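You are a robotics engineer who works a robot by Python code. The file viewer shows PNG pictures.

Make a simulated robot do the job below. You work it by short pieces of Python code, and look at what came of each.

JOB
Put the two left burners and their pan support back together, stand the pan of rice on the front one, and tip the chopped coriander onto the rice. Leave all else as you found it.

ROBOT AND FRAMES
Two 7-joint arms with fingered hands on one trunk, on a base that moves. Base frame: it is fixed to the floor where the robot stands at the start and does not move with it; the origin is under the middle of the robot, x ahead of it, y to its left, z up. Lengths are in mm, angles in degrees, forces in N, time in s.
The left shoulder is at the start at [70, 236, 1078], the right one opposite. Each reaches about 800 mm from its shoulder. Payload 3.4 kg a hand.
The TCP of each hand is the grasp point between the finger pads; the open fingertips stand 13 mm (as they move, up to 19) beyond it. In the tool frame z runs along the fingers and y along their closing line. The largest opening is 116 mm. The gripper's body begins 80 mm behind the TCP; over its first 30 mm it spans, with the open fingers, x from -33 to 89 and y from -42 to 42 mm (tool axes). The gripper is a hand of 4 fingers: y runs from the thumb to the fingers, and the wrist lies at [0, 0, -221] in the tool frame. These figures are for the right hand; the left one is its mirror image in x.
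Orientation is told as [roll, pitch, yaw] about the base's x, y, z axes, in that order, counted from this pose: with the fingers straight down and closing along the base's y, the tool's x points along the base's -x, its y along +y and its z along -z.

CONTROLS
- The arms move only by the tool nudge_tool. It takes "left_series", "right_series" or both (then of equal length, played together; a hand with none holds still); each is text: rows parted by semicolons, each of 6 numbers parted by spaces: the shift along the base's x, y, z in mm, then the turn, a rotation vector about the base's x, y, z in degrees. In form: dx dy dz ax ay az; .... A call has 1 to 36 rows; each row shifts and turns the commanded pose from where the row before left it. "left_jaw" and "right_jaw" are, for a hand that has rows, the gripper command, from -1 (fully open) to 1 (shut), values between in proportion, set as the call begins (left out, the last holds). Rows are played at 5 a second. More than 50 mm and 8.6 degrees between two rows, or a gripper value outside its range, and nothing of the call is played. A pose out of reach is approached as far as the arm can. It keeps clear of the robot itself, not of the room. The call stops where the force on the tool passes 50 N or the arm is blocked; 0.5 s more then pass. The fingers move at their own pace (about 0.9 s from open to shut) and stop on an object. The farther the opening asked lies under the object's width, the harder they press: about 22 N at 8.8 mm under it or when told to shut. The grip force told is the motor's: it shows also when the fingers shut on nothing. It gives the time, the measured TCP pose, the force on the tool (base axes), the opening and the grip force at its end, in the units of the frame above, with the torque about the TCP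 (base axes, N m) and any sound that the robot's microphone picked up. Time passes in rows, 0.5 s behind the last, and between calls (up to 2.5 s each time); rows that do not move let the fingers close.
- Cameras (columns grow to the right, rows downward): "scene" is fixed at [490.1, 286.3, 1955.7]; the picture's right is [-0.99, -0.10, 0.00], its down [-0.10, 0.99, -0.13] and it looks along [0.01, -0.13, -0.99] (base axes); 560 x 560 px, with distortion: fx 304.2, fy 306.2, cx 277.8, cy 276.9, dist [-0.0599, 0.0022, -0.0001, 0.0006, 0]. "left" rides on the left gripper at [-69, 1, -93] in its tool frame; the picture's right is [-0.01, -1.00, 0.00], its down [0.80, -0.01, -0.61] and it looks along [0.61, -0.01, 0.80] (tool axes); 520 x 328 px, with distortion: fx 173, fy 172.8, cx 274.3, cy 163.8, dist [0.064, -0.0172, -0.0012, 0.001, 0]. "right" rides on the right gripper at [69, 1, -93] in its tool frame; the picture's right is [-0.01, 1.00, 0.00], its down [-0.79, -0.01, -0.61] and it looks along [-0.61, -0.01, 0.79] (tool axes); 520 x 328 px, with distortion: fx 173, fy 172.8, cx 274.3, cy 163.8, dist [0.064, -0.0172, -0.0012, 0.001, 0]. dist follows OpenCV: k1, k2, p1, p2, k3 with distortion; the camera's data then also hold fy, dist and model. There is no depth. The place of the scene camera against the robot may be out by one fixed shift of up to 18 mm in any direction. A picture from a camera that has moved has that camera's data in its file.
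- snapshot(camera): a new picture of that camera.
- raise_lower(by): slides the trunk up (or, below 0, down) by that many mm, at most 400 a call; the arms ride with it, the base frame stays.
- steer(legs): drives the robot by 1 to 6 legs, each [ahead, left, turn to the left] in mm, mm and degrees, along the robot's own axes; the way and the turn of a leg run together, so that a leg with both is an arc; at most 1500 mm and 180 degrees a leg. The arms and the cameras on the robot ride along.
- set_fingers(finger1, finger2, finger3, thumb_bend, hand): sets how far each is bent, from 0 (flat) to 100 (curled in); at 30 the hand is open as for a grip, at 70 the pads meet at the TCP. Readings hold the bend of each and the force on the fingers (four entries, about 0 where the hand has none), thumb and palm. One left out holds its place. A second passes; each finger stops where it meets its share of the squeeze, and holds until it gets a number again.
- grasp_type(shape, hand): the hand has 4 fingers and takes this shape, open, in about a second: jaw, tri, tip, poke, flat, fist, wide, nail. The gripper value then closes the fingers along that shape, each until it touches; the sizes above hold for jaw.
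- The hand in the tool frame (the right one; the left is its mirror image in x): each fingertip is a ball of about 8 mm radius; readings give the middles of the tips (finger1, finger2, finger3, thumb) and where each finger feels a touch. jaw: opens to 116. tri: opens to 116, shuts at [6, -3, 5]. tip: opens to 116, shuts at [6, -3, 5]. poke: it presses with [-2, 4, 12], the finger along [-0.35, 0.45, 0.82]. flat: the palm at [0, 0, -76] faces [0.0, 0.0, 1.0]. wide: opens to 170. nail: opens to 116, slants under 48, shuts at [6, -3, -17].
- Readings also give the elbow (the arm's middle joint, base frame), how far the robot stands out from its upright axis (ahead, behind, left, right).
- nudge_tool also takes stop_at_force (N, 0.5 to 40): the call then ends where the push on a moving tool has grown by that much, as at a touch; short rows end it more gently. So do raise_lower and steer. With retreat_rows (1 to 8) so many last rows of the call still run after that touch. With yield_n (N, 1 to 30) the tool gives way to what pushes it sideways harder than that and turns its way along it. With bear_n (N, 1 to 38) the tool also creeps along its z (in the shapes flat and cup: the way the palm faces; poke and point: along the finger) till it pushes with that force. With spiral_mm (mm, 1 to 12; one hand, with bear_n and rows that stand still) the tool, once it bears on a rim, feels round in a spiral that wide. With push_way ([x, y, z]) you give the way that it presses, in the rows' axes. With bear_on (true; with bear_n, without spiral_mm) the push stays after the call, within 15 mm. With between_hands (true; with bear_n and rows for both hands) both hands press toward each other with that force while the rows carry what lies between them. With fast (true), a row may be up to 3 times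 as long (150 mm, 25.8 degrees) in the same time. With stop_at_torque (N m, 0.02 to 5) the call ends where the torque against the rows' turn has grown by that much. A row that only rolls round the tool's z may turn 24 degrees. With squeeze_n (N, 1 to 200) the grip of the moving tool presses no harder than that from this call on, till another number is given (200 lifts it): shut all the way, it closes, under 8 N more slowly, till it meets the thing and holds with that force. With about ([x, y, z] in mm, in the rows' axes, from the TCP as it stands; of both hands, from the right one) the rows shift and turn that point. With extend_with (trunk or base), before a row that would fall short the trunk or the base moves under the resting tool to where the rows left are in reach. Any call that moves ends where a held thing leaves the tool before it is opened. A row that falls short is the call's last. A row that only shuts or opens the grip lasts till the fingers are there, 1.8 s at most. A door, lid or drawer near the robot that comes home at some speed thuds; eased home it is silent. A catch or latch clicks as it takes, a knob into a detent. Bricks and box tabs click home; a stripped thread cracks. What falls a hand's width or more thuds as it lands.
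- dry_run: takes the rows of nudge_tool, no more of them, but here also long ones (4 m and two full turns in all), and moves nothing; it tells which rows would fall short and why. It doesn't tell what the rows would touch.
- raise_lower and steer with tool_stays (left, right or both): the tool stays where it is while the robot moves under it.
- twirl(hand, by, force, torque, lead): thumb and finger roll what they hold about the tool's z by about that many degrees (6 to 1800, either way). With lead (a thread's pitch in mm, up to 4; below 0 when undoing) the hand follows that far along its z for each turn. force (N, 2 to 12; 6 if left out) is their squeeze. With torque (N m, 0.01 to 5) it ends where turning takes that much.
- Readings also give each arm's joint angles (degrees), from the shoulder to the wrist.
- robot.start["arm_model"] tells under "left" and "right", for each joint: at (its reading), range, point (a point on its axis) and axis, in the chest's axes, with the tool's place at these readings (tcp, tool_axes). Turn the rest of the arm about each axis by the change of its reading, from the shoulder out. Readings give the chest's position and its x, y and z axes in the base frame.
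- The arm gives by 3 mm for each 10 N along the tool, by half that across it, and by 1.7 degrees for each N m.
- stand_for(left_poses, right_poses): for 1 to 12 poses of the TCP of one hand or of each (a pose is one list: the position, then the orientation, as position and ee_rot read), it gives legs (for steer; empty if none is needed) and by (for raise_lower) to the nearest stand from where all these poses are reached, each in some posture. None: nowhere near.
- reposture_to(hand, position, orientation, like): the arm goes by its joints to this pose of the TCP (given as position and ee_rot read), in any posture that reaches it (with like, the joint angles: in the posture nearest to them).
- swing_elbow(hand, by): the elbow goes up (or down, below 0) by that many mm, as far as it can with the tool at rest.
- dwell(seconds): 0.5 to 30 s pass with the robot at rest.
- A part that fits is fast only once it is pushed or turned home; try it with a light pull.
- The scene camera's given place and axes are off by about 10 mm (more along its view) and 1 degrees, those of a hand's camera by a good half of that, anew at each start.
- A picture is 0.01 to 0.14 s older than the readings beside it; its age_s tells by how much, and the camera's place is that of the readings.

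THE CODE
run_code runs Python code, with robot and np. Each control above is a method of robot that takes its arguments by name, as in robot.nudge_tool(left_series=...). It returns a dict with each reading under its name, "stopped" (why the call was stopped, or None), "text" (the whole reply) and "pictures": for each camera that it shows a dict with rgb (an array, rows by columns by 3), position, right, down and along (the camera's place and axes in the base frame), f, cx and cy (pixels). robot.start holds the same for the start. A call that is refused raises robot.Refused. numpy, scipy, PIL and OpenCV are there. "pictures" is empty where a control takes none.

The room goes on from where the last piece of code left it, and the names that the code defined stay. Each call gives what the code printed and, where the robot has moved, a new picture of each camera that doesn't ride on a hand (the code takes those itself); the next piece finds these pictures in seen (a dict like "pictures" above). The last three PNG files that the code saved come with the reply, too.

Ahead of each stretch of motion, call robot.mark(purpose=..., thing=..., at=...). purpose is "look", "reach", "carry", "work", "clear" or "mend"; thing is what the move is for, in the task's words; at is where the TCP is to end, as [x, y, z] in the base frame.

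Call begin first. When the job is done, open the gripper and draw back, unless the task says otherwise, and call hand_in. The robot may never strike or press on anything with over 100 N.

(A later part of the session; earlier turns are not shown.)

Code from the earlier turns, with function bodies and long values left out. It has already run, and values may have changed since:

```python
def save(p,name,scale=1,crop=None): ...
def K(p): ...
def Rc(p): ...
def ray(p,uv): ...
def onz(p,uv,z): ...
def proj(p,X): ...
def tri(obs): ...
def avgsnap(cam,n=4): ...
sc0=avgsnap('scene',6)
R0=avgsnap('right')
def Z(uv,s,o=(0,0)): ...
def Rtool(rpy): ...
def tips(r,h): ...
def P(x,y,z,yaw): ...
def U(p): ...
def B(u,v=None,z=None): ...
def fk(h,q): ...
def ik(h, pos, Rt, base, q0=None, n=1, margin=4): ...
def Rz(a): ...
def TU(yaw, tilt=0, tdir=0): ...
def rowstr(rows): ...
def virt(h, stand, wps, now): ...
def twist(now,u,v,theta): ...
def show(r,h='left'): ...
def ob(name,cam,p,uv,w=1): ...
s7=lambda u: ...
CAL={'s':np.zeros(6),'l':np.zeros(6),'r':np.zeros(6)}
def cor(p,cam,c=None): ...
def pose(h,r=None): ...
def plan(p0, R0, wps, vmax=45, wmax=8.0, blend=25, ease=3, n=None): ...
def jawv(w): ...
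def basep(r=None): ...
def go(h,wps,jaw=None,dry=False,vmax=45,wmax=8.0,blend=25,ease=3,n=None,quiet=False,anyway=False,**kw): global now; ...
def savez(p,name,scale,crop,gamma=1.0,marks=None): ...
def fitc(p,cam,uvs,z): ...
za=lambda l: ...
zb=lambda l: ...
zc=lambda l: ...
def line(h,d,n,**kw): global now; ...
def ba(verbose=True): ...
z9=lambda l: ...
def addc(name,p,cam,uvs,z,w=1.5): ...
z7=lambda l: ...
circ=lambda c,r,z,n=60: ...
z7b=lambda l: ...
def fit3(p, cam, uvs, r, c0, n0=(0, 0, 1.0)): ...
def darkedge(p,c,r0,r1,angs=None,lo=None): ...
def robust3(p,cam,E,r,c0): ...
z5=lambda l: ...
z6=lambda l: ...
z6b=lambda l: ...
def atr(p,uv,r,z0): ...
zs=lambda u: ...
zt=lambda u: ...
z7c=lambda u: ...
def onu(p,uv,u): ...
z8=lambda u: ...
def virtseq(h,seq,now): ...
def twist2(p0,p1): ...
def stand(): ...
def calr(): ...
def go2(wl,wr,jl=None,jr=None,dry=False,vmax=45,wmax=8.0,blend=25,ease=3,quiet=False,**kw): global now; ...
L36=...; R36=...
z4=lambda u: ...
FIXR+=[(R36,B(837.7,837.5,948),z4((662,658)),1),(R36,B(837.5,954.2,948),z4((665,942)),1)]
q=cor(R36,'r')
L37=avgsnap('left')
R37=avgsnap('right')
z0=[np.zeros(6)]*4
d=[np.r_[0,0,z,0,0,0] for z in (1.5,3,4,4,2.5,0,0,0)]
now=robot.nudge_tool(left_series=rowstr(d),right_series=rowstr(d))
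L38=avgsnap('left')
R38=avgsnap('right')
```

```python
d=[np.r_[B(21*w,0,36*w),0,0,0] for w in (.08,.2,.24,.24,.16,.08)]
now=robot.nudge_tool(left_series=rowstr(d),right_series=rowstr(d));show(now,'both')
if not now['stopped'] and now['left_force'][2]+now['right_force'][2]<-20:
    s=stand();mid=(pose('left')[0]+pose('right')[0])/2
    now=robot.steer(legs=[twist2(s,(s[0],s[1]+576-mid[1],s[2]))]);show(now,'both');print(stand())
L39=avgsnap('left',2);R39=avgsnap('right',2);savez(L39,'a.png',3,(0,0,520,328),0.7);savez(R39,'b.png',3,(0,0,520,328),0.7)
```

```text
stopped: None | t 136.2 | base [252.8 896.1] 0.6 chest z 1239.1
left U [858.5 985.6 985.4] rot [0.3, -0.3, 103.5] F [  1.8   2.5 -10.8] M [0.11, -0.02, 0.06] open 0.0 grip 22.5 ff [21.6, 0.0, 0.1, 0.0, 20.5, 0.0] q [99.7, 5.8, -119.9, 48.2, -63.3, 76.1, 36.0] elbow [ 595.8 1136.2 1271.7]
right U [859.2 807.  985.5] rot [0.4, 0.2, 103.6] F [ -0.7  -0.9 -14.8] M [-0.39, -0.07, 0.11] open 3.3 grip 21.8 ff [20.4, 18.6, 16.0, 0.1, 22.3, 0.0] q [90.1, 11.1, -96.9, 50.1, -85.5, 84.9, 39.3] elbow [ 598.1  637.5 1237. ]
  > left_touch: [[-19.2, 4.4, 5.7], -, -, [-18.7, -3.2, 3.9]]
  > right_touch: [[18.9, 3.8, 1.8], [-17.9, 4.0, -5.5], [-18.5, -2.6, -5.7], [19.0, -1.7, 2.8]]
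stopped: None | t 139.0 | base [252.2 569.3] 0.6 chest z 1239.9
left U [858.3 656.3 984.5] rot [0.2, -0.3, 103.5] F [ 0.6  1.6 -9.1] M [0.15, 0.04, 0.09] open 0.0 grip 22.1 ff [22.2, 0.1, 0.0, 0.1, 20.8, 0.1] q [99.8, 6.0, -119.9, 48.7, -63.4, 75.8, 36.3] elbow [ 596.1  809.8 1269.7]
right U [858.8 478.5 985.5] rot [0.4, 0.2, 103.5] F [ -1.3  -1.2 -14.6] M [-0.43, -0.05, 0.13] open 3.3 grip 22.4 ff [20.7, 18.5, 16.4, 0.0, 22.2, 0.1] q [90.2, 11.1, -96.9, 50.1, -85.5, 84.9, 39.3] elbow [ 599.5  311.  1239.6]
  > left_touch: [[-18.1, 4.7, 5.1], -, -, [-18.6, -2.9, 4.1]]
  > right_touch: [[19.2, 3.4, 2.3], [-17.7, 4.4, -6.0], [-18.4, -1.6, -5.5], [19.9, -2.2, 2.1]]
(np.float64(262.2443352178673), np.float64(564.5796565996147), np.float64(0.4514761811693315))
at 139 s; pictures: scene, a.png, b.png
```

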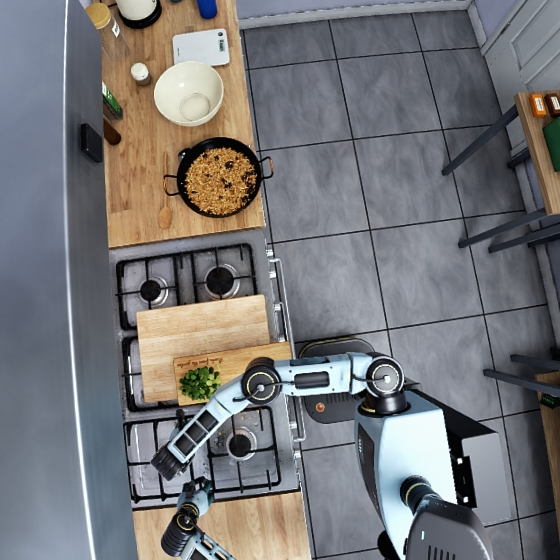

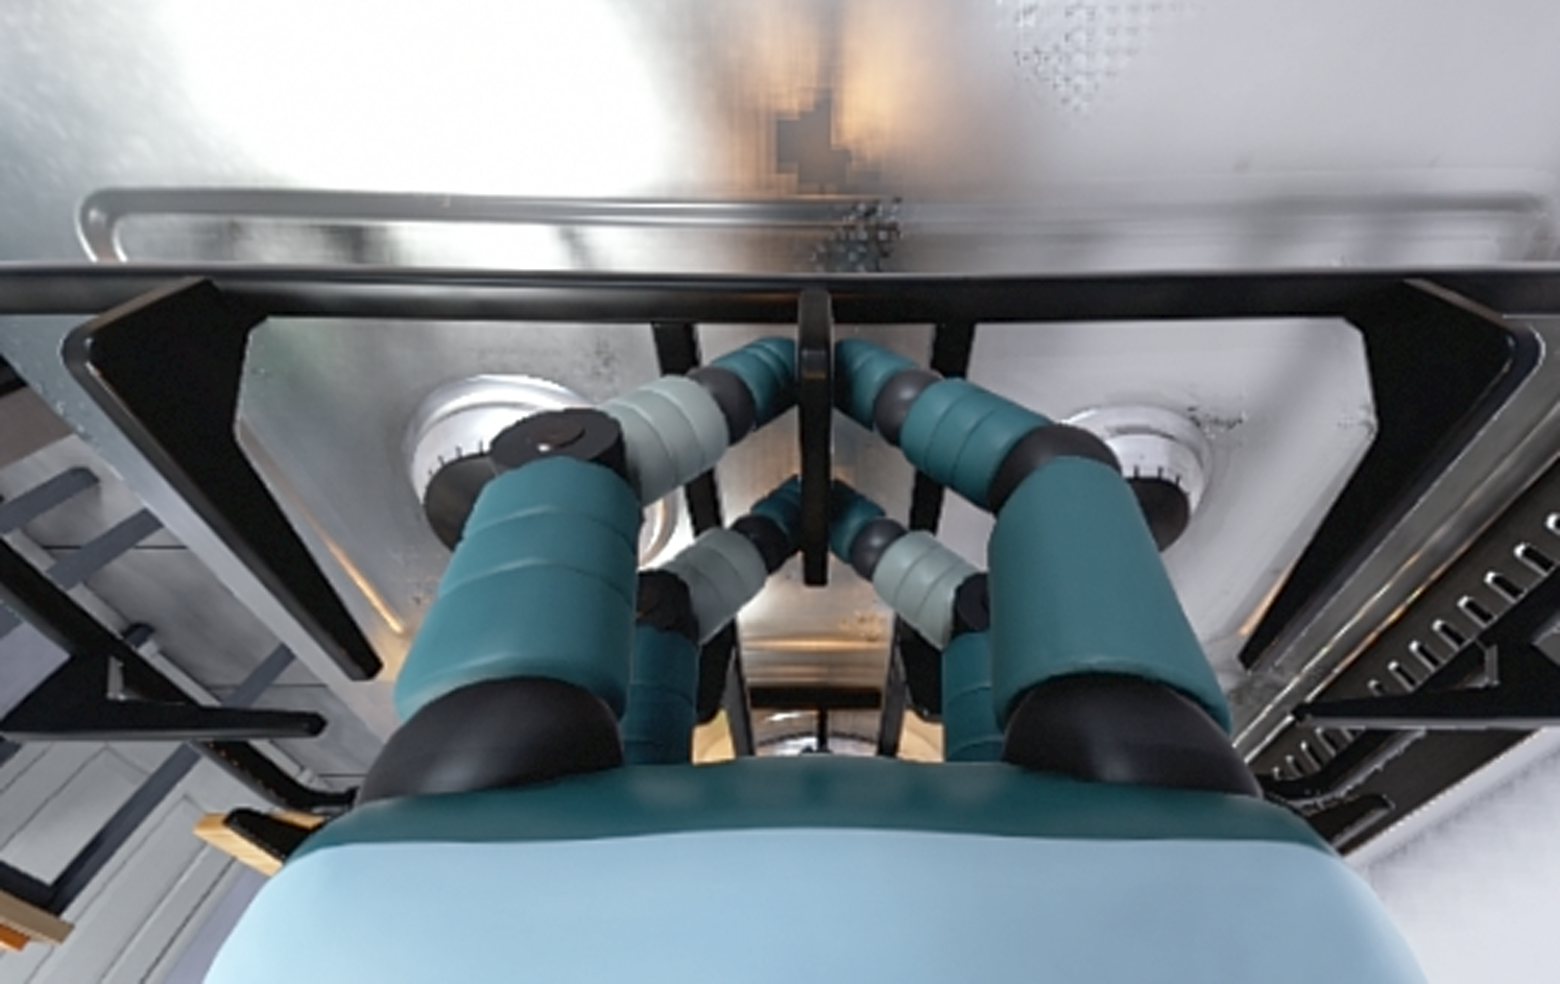

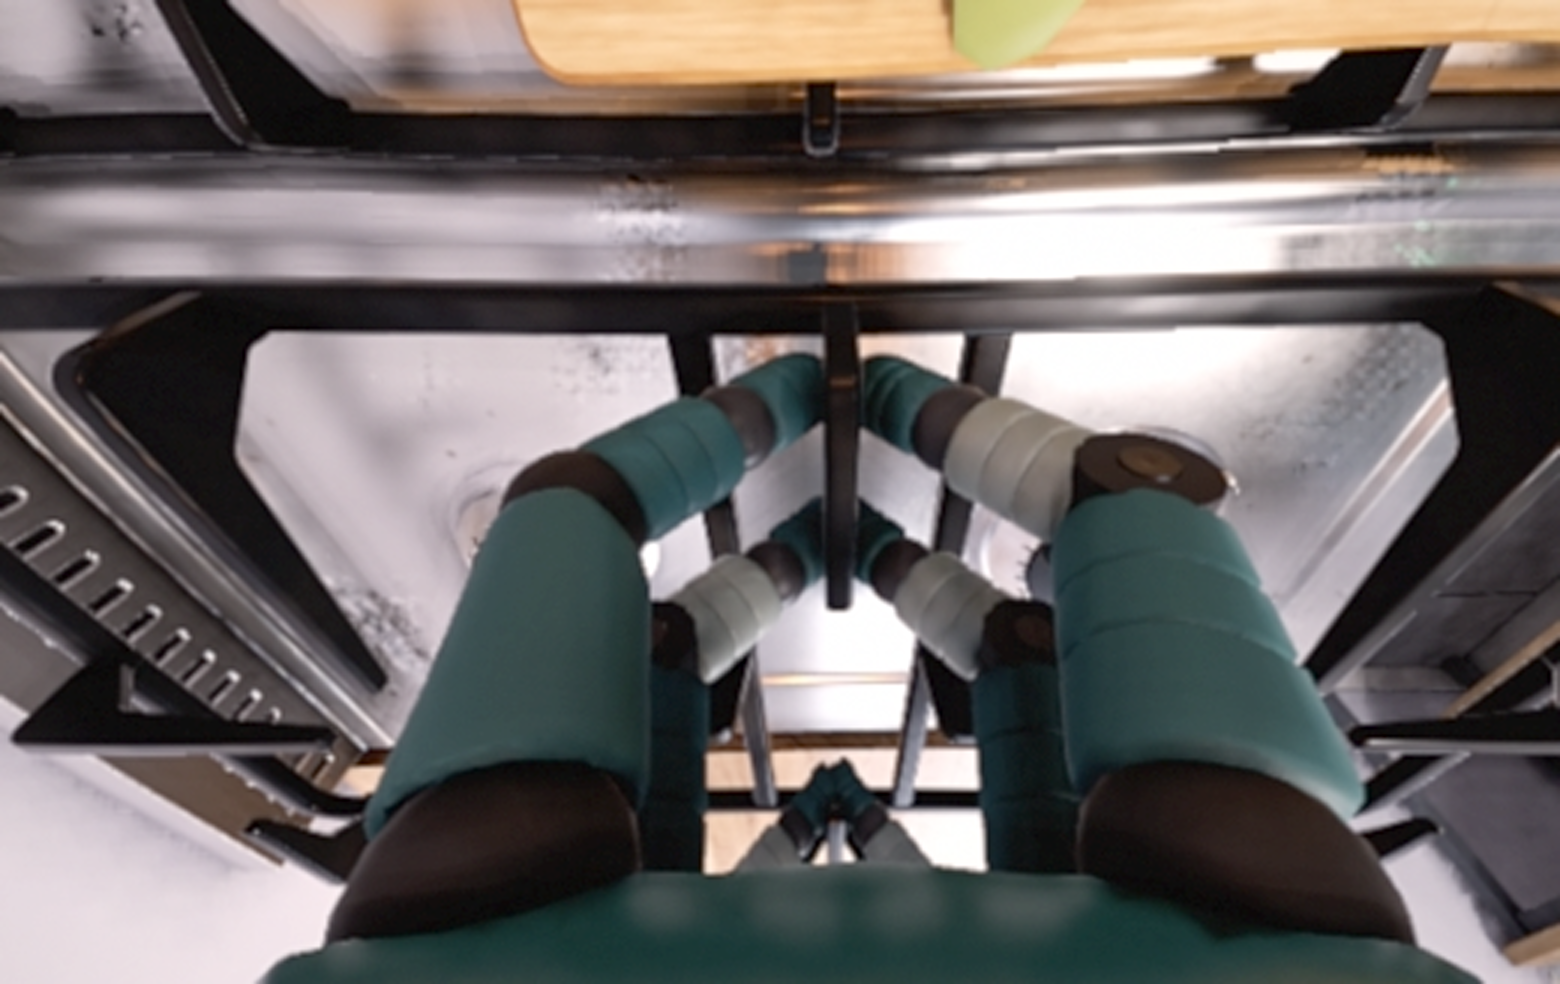

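```python
q=cor(L39,'l');print('tray edge',[U(onz(q,Z(a,3),897)) for a in [(300,189),(700,196),(1300,197)]],'before',U(onz(cor(sc0,'s'),Z((600,660),8,(125,400)),897)))
print('boss',fitc(L39,'l',[Z(a,3) for a in [(403,455),(415,412),(450,383),(500,374),(550,383),(590,405),(688,525)]],897),fitc(L39,'l',[Z(a,3) for a in [(1068,420),(1100,407),(1140,406),(1185,420),(1212,450),(1212,480)]],897))
mid=(pose('left')[0]+pose('right')[0])/2;dv=575.8-mid[1]
d=[np.r_[B(0,dv*a,-50*w),0,0,0] for a,w in zip((.2,.4,.3,.1,0,0,0),(.05,.13,.2,.22,.2,.14,.06))]
now=robot.nudge_tool(left_series=rowstr(d),right_series=rowstr(d));show(now,'both')
L40=avgsnap('left',2);R40=avgsnap('right',2);sc6=avgsnap('scene',3);savez(L40,'a.png',3,(0,0,520,328),0.7);savez(R40,'b.png',3,(0,0,520,328),0.7);savez(sc6,'c.png',8,(115,390,305,515),0.8)
```

```text
tray edge [array([699. , 691.8, 897. ]), array([820.3, 693.2, 897. ]), array([1006.3,  691.7,  897. ])] before [889.4 688.9 897. ]
boss [736.4 571.2  59.7   1.4] [982.6 571.4  48.9   0.5]
stopped: None | t 140.8 | base [252.2 569.3] 0.6 chest z 1238.7
left U [856.3 664.6 934.1] rot [0.2, -0.4, 103.5] F [  0.7  -0.6 -12.2] M [0.28, 0.05, 0.05] open 0.0 grip 21.8 ff [22.3, 18.4, 19.6, 0.1, 21.9, 0.0] q [94.5, 6.0, -121.3, 47.2, -65.3, 71.3, 35.5] elbow [ 596.8  810.2 1244.7]
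right U [857.6 486.4 936.3] rot [0.4, 0.3, 103.5] F [ -0.9   2.3 -14.5] M [-0.48, -0.02, 0.09] open 2.9 grip 22.1 ff [20.9, 18.3, 16.5, 0.1, 22.4, 0.0] q [85.2, 7.8, -98.4, 45.3, -87.1, 80.4, 38.1] elbow [ 601.2  324.8 1213.6]
  > left_touch: [[-18.7, 4.1, 5.0], [17.9, 1.5, -1.8], [18.1, -2.0, -2.6], [-18.5, -2.8, 4.1]]
  > right_touch: [[18.4, 4.3, 1.1], [-17.6, 4.1, -5.3], [-17.4, -2.3, -5.9], [18.5, -2.4, 2.8]]
at 141 s; pictures: scene, a.png, b.png, c.png
```

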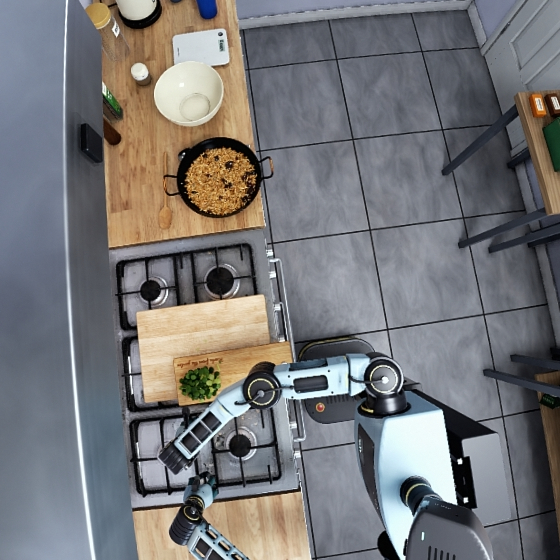

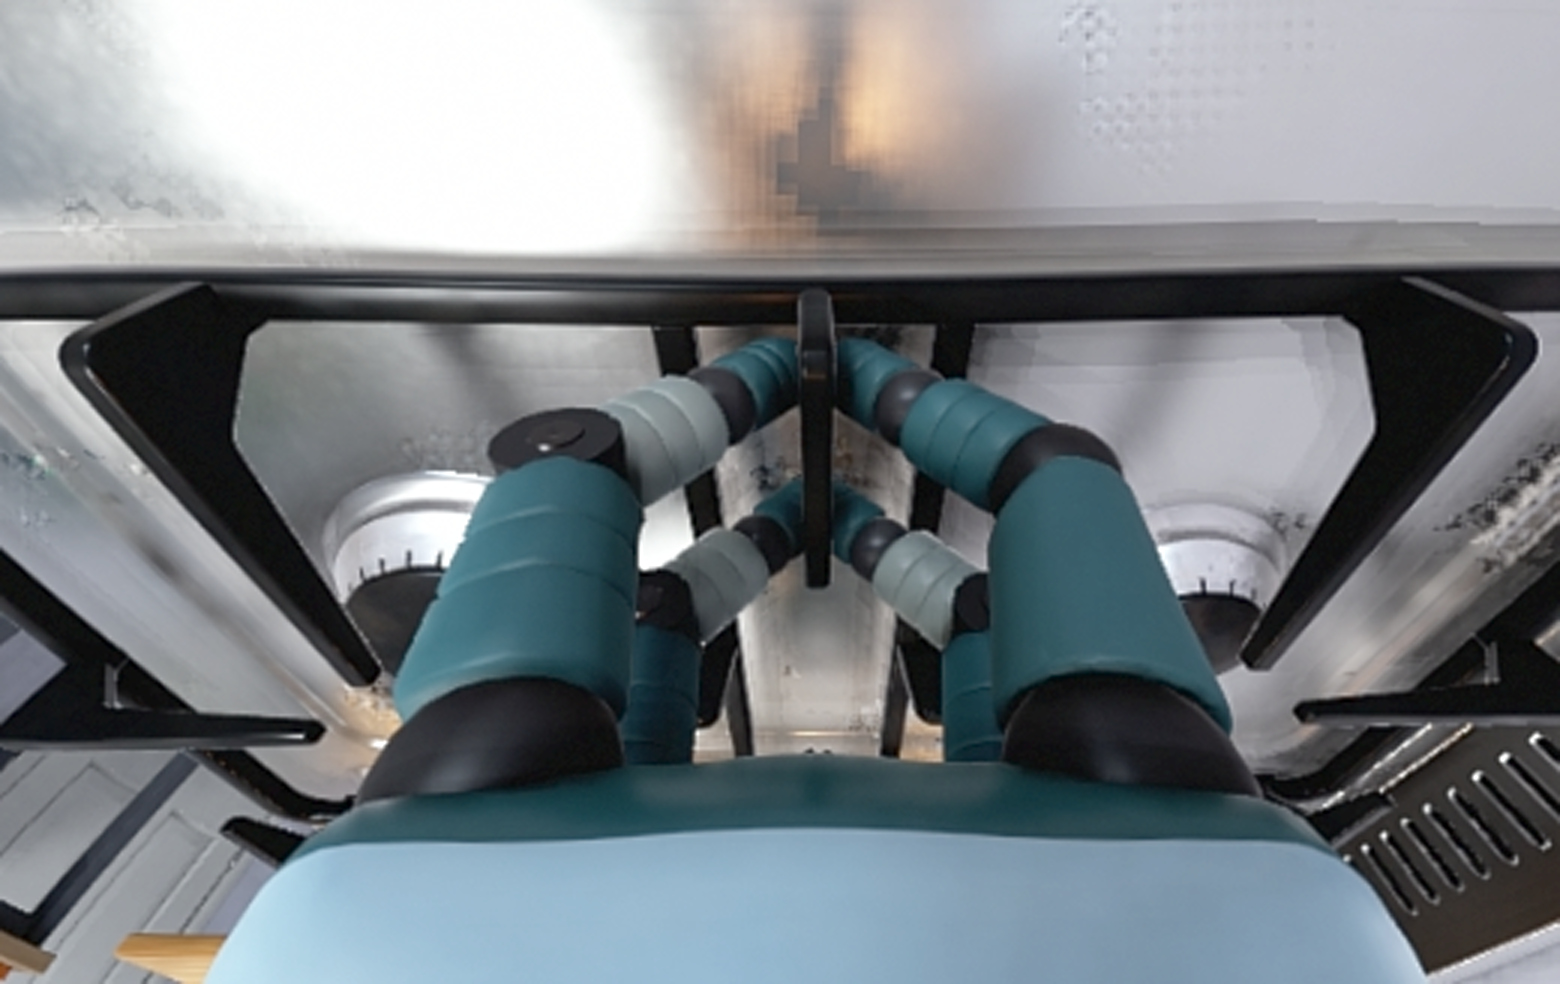

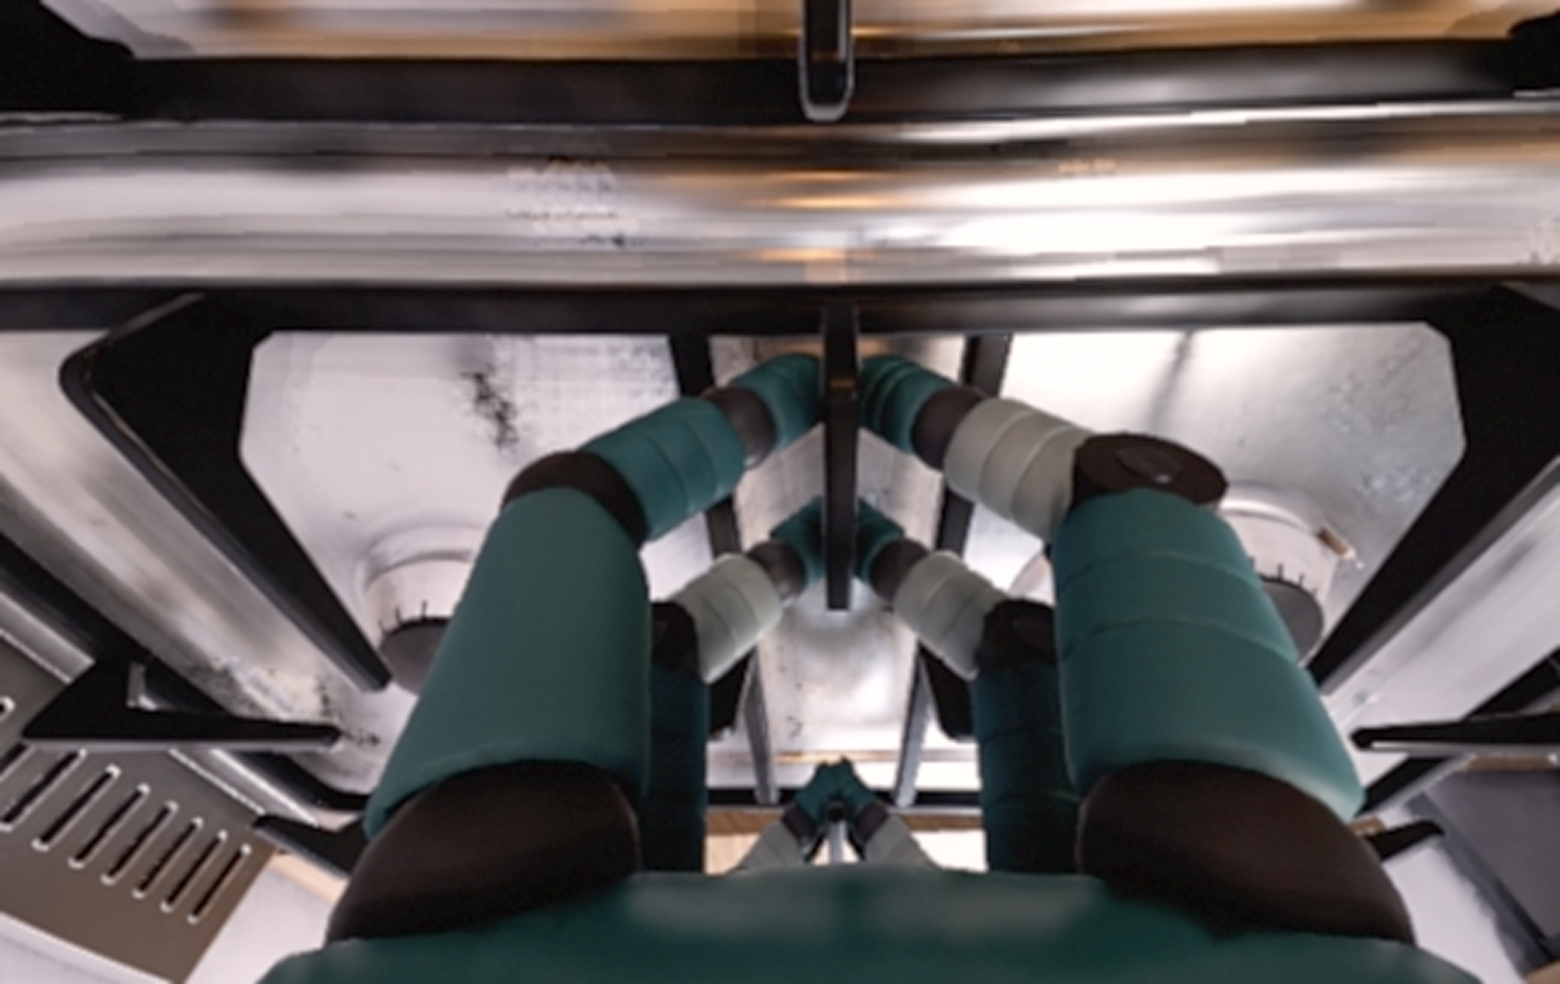

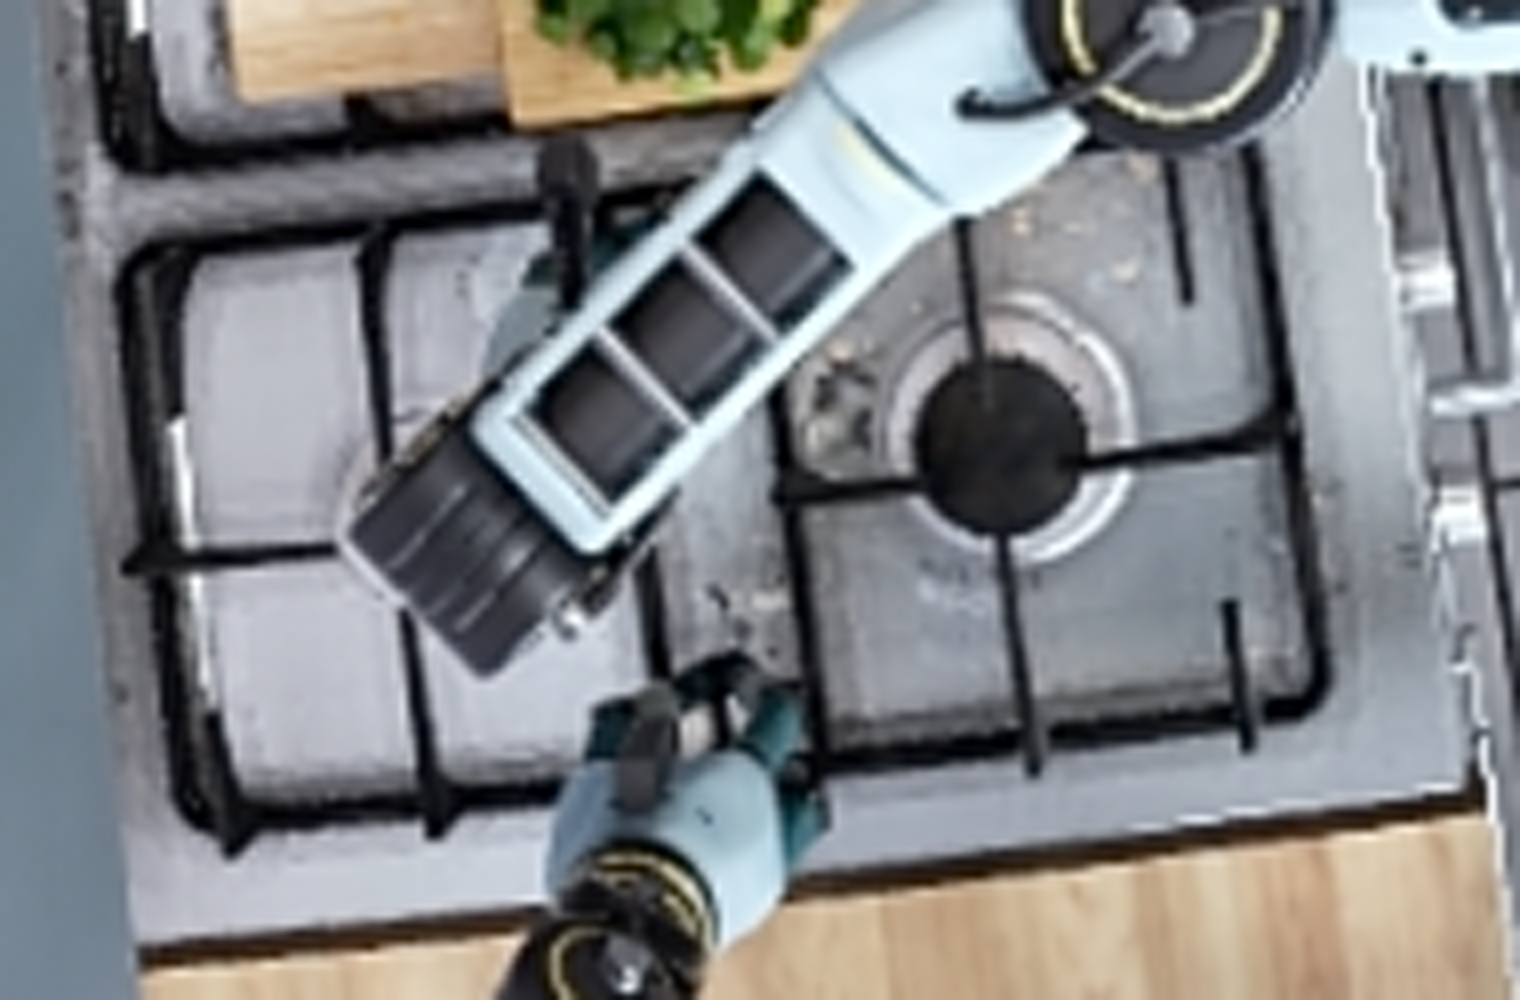

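```python
q=cor(R40,'r');print('neighbour prong',U(onz(q,Z((828,110),3),937)),'own',U(onz(q,Z((839,606),3),950)),U(onz(q,Z((843,385),3),950)))
d=[np.r_[B(.7,.1,-2),0,0,0]]*2+[np.r_[0,0,-1.6,0,0,0]]*12
now=robot.nudge_tool(left_series=rowstr(d),right_series=rowstr(d),stop_at_force=9);show(now,'both')
```

```text
neighbour prong [861.3 422.9 937. ] own [858.6 518.3 950. ] [858.8 459.8 950. ]
stopped: stopped in row 9 (left hand): the force on the tool changed by as much as was asked; the commanded pose now lies on the row's line, as far along as the tool got | t 143.2 | base [252.2 569.3] 0.6 chest z 1239.7
left U [857.7 666.1 924.8] rot [0.2, -0.6, 103.4] F [ -2.   -1.8 -12.4] M [0.34, 0.03, -0.03] open 0.0 grip 22.5 ff [22.4, 0.0, 0.0, 0.0, 22.1, 0.1] q [92.9, 5.1, -121.3, 45.0, -65.6, 70.9, 34.5] elbow [ 594.9  806.5 1237.2]
right U [859.6 487.9 923.5] rot [0.3, 0.2, 103.5] F [ -1.5   0.6 -12.6] M [-0.4, -0.11, 0.08] open 2.7 grip 22.2 ff [19.9, 18.3, 15.4, 0.1, 21.3, 0.1] q [83.8, 6.6, -98.7, 43.1, -87.4, 79.2, 37.1] elbow [ 596.5  331.4 1204.7]
  > left_touch: [[-18.7, 3.8, 4.2], -, -, [-18.0, -2.4, 5.2]]
  > right_touch: [[18.6, 3.5, 2.5], [-18.6, 4.3, -6.9], [-17.1, -1.9, -7.3], [19.1, -1.8, 3.0]]
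at 143 s; pictures: scene
```

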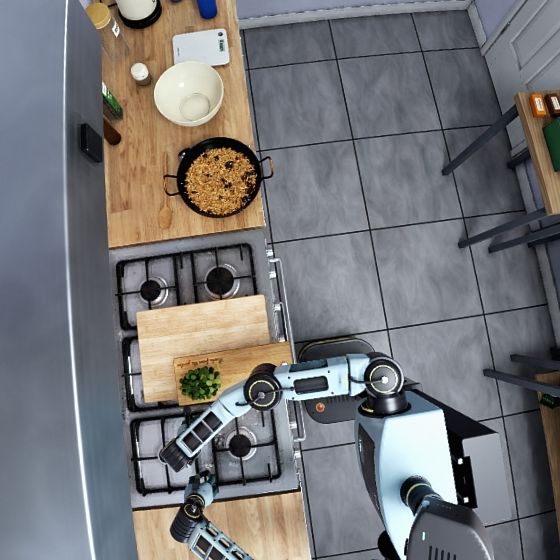

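```python
for i in range(4):
    fl,fr=now['left_force'][2],now['right_force'][2]
    if fl>-3 and fr>-3: break
    dl=min(4.5,max(0,-fl*.38));dr=min(4.5,max(0,-fr*.38))
    now=robot.nudge_tool(left_series=rowstr([np.r_[0,0,-dl/3,0,0,0]]*3),right_series=rowstr([np.r_[0,0,-dr/3,0,0,0]]*3));show(now,'both')
L41=avgsnap('left',2);R41=avgsnap('right',2);savez(L41,'a.png',3,(0,0,520,328),0.7);savez(R41,'b.png',3,(0,0,520,328),0.7)
```

```text
stopped: None | t 144.0 | base [252.2 569.4] 0.6 chest z 1238.5
left U [857.9 665.9 924.4] rot [-0.1, -0.6, 103.5] F [ 3.   1.4 -0.5] M [0.23, 0.03, 0.05] open 0.0 grip 22.3 ff [22.9, 0.0, 0.0, 0.1, 23.6, 0.0] q [92.5, 4.7, -121.3, 44.1, -65.6, 70.8, 34.2] elbow [ 597.1  804.3 1235. ]
right U [859.7 487.9 923.1] rot [0.3, 0.1, 103.6] F [ 0.   0.2 -4.6] M [-0.43, -0.09, 0.07] open 2.7 grip 22.2 ff [20.4, 17.0, 14.6, 0.0, 22.6, 0.1] q [83.5, 6.2, -98.7, 42.0, -87.4, 79.0, 36.6] elbow [ 597.3  332.3 1205. ]
  > left_touch: [[-18.7, 4.5, 4.4], -, -, [-17.8, -2.9, 5.6]]
  > right_touch: [[18.3, 4.5, 1.7], [-18.4, 4.1, -6.9], [-18.0, -2.3, -6.6], [19.9, -1.8, 2.9]]
stopped: None | t 144.8 | base [252.3 569.3] 0.6 chest z 1238.3
left U [857.8 666.  924.3] rot [-0.1, -0.6, 103.5] F [3.2 0.7 1.3] M [0.25, -0.02, 0.01] open 0.0 grip 22.1 ff [23.0, 0.0, 0.0, 0.0, 24.1, 0.0] q [92.4, 4.6, -121.2, 43.9, -65.6, 70.9, 34.1] elbow [ 595.6  804.2 1238.3]
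right U [858.8 486.2 923. ] rot [0.3, 0.1, 103.6] F [2.1 2.  1.4] M [-0.43, -0.07, 0.1] open 3.0 grip 22.5 ff [20.8, 16.5, 14.7, 0.1, 24.1, 0.1] q [83.5, 6.2, -98.7, 42.0, -87.4, 79.0, 36.5] elbow [ 599.5  334.8 1207.3]
  > left_touch: [[-18.6, 4.3, 4.0], -, -, [-17.8, -2.9, 4.5]]
  > right_touch: [[18.6, 4.0, 1.9], [-18.0, 4.2, -6.9], [-17.5, -1.6, -7.0], [19.3, -3.2, 2.6]]
at 145 s; pictures: scene, a.png, b.png
```

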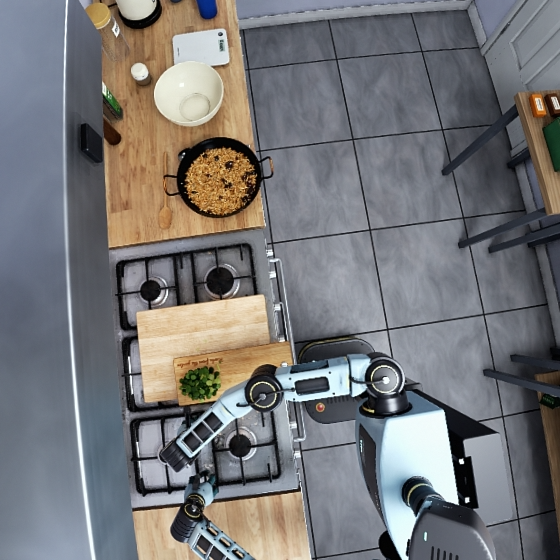

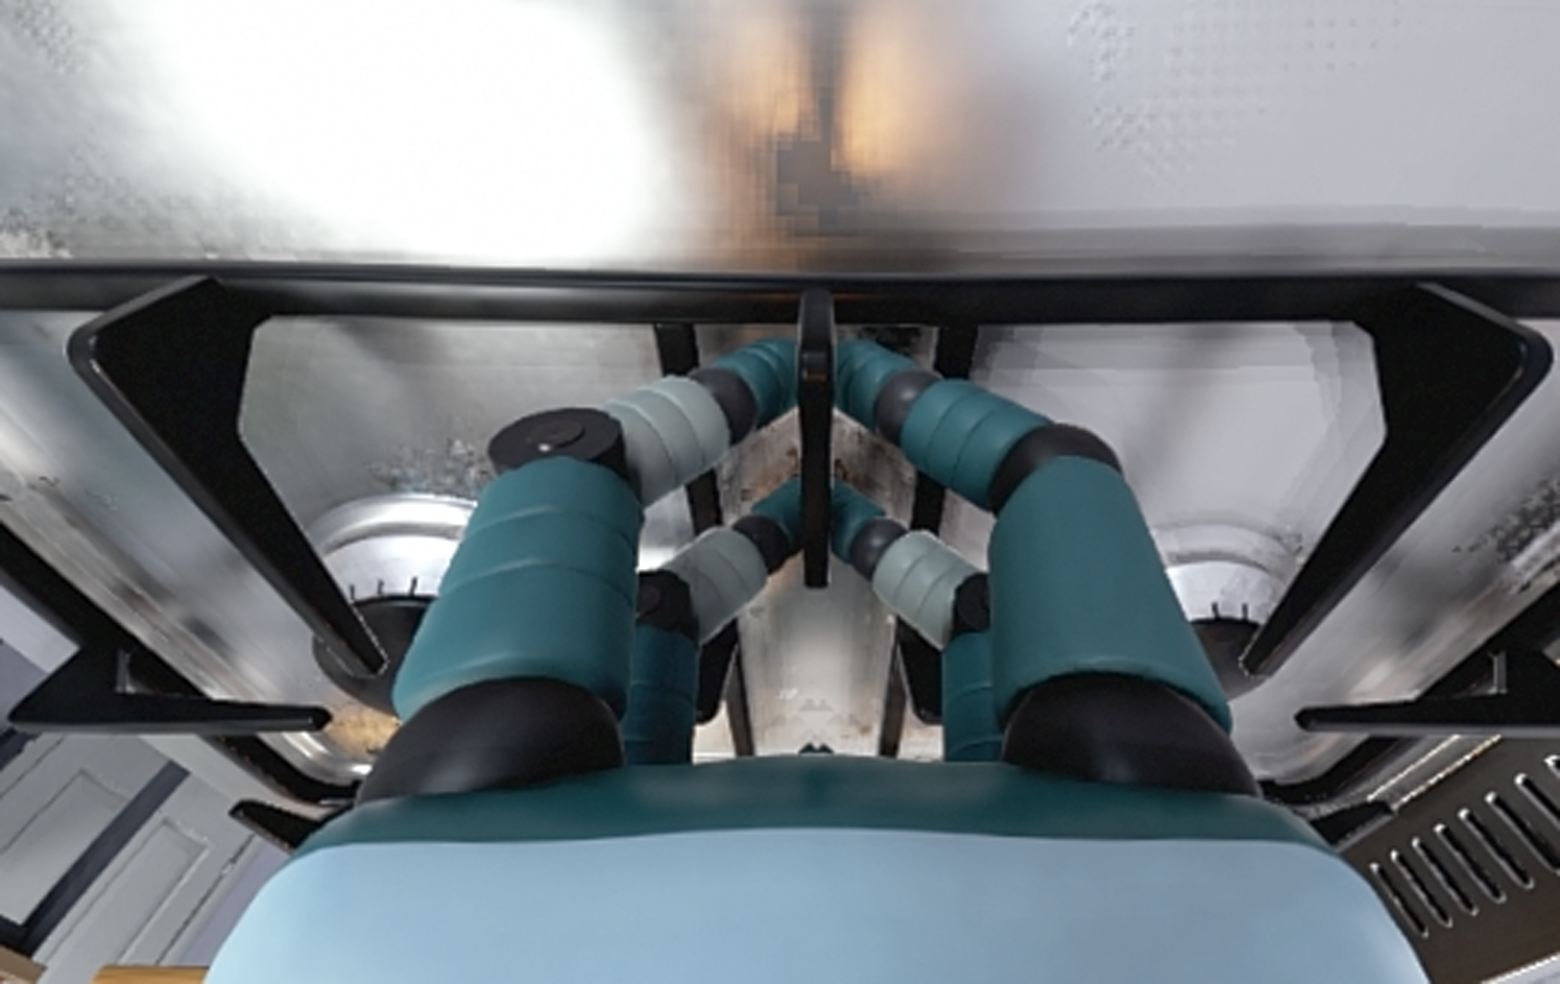

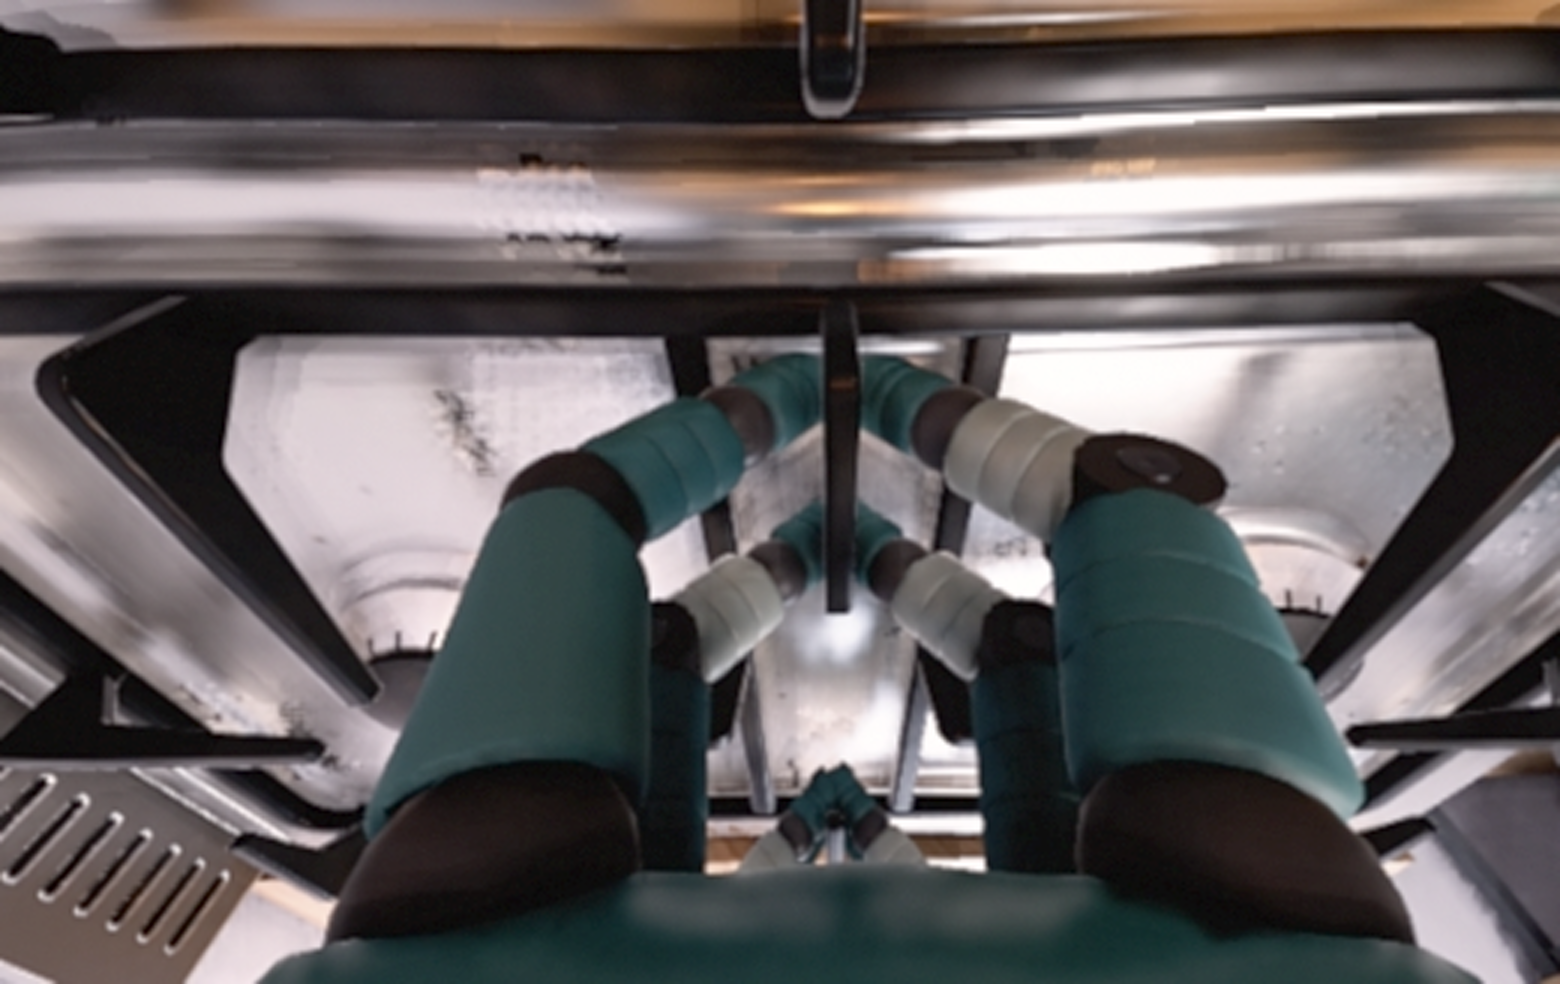

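```python
robot.mark(purpose='clear',thing='pan support',at=B(840,665,1000).tolist())
now=robot.nudge_tool(left_series=rowstr([np.zeros(6)]*2),right_series=rowstr([np.zeros(6)]*2),left_jaw=jawv(32),right_jaw=jawv(32))
r=go2([((858,666,975),None),((850,668,1030),None)],[((859,486,975),None),((850,484,1030),None)],vmax=25,ease=2,blend=10)
L42=avgsnap('left',3);R42=avgsnap('right',3);savez(L42,'a.png',3,(0,0,520,328),0.7);savez(R42,'b.png',3,(0,0,520,328),0.7)
```

```text
stopped: None | t 150.0 | base [252.2 569.3] 0.6 chest z 1238.6
left U [ 851.   668.4 1025.9] rot [0.2, -0.5, 103.5] F [0.5 0.1 0.5] M [-0.02, -0.01, 0.0] open 31.9 grip 0.0 ff [0.0, 0.1, 0.1, 0.1, 0.0, 0.0] q [104.0, 9.5, -117.6, 52.6, -63.8, 79.6, 36.8] elbow [ 588.   824.6 1291.1]
right U [ 852.4  482.6 1023.2] rot [0.4, 0.2, 103.6] F [ 0.   0.  -0.1] M [0.03, -0.02, 0.01] open 33.2 grip 0.0 ff [0.0, 0.0, 0.1, 0.0, 0.0, 0.0] q [93.4, 10.9, -95.3, 50.7, -84.6, 88.8, 40.1] elbow [ 595.9  309.7 1255.1]
at 150 s; pictures: scene, a.png, b.png
```

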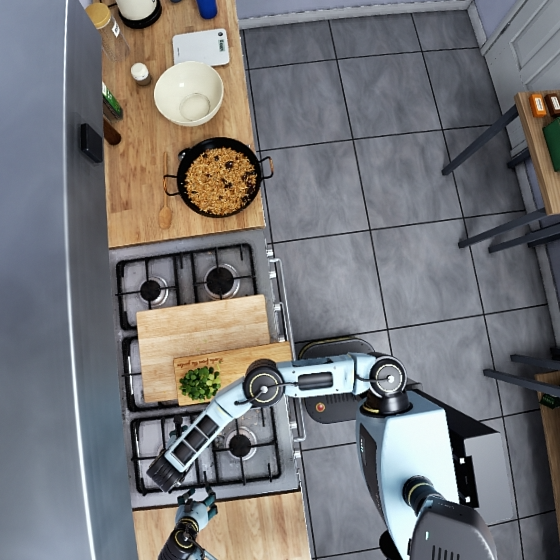

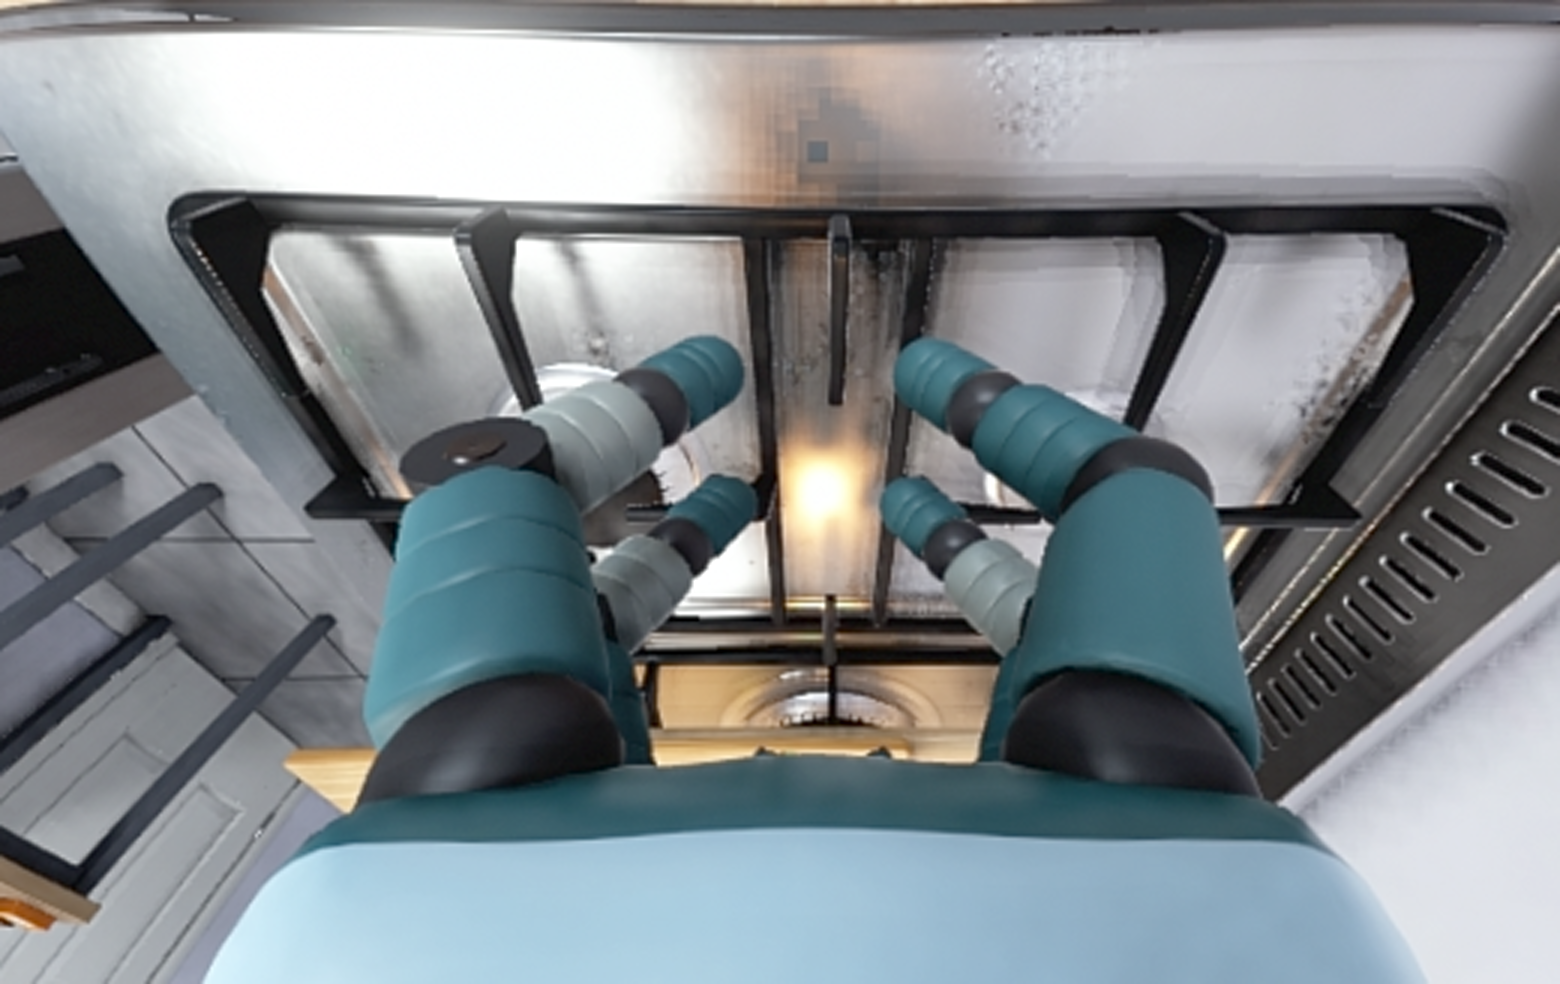

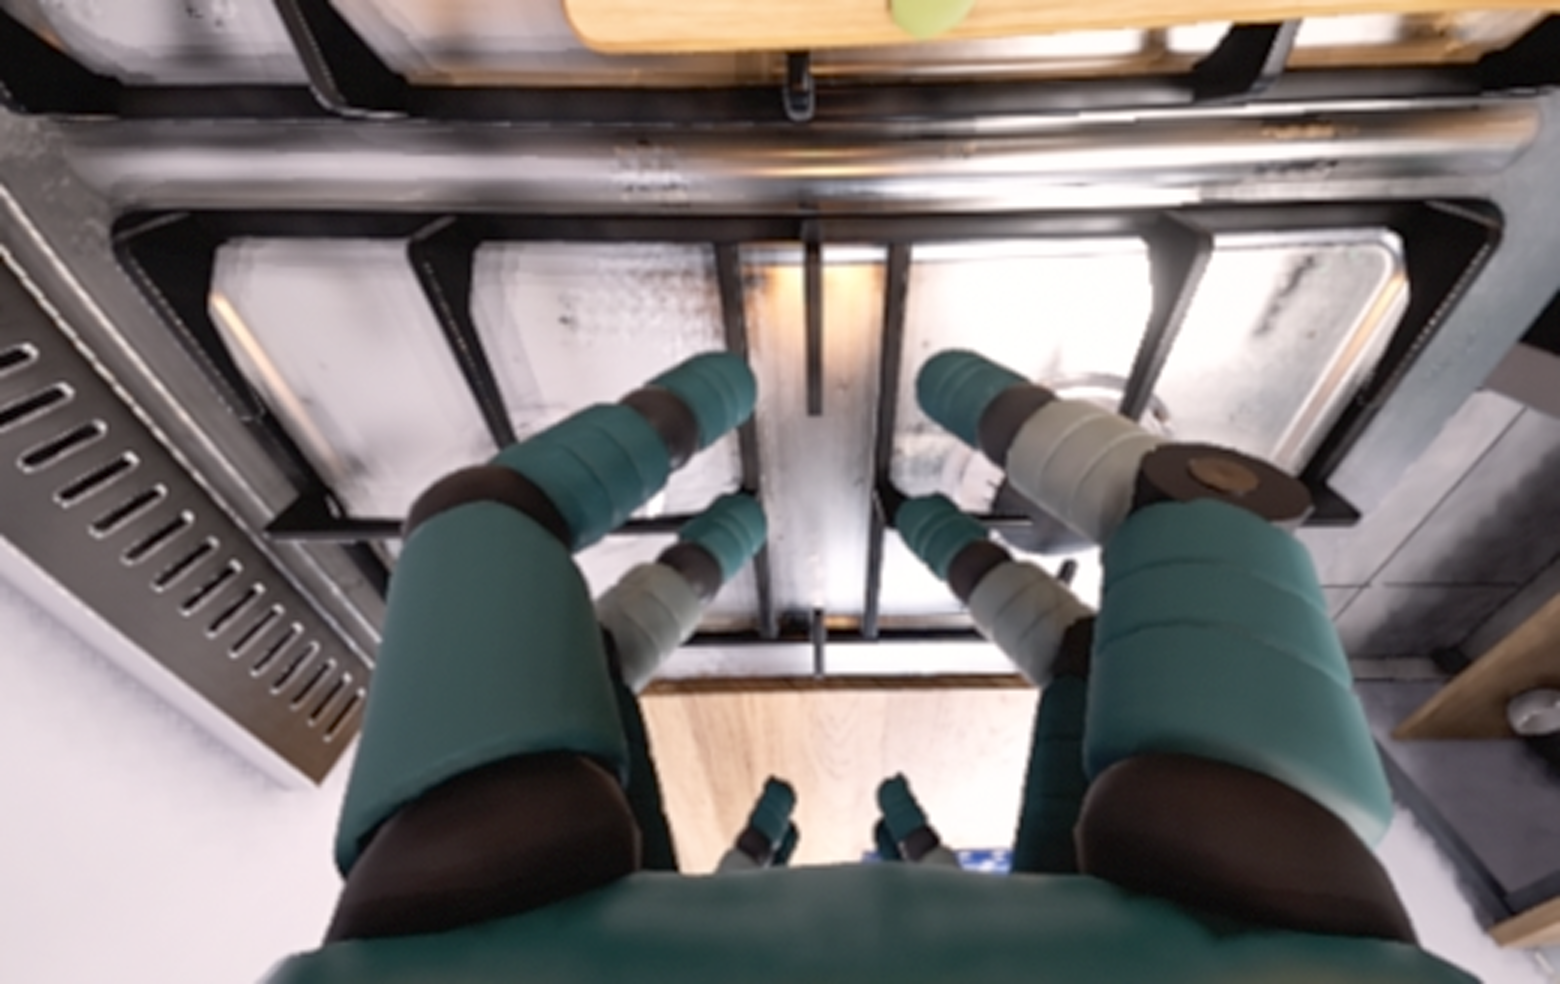

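```python
ql,qr=cor(L42,'l'),cor(R42,'r')
for k,(a,b) in dict(front=((305,514),(1359,520)),rear=((1361,517),(263,535)),ltip=((835,404),(818,610)),rtip=((830,596),(815,414))).items():
    X,res=tri([(ql,Z(a,3)),(qr,Z(b,3))]);print(k,U(X),res)
sc7=avgsnap('scene',6);s=cor(sc7,'s');q0=cor(R0,'r')
savez(sc7,'a.png',11,(155,125,285,235),0.7);savez(R0,'b.png',12,(255,205,375,295),0.6)
zp=lambda u:Z(u,7,(150,120))
for z in (960,980,1000):
    print(z,fitc(sc0,'s',[zp(u) for u in [(190,420),(230,260),(340,160),(490,120),(640,160),(745,270),(780,400),(740,550),(630,650),(480,686),(330,640),(225,540)]],z),[U(onz(s,zp(u),z)) for u in [(850,315),(102,455)]])
X,res=tri([(s,zp((850,315))),(q0,Z((440,315),5,(240,170)))]);print('near handle',U(X),res)
```

```text
front [613.9 574.9 936.5] [array([-1.1,  0.4]), array([-1.1, -0.4])]
rear [1100.4  576.5  936.7] [array([0.3, 0.1]), array([ 0.3, -0.1])]
ltip [857.2 635.6 937. ] [array([-0.3, -0. ]), array([-0.3,  0. ])]
rtip [857.1 517.4 935.4] [array([-0., -0.]), array([-0.1,  0. ])]
960 [ 696.9 -342.8  150.8    2.5] [array([ 508.2, -360.5,  960. ]), array([ 893.5, -339.5,  960. ])]
980 [ 693.9 -332.8  147.8    2.4] [array([ 508.9, -350.2,  980. ]), array([ 886.6, -329.6,  980. ])]
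1000 [ 691.  -322.8  144.8    2.4] [array([ 509.7, -339.9, 1000. ]), array([ 879.7, -319.7, 1000. ])]
near handle [ 510.  -339.8 1001.8] [array([-0.1, -0.2]), array([ 0.3, -0.3])]
at 150 s; pictures: a.png, b.png
```

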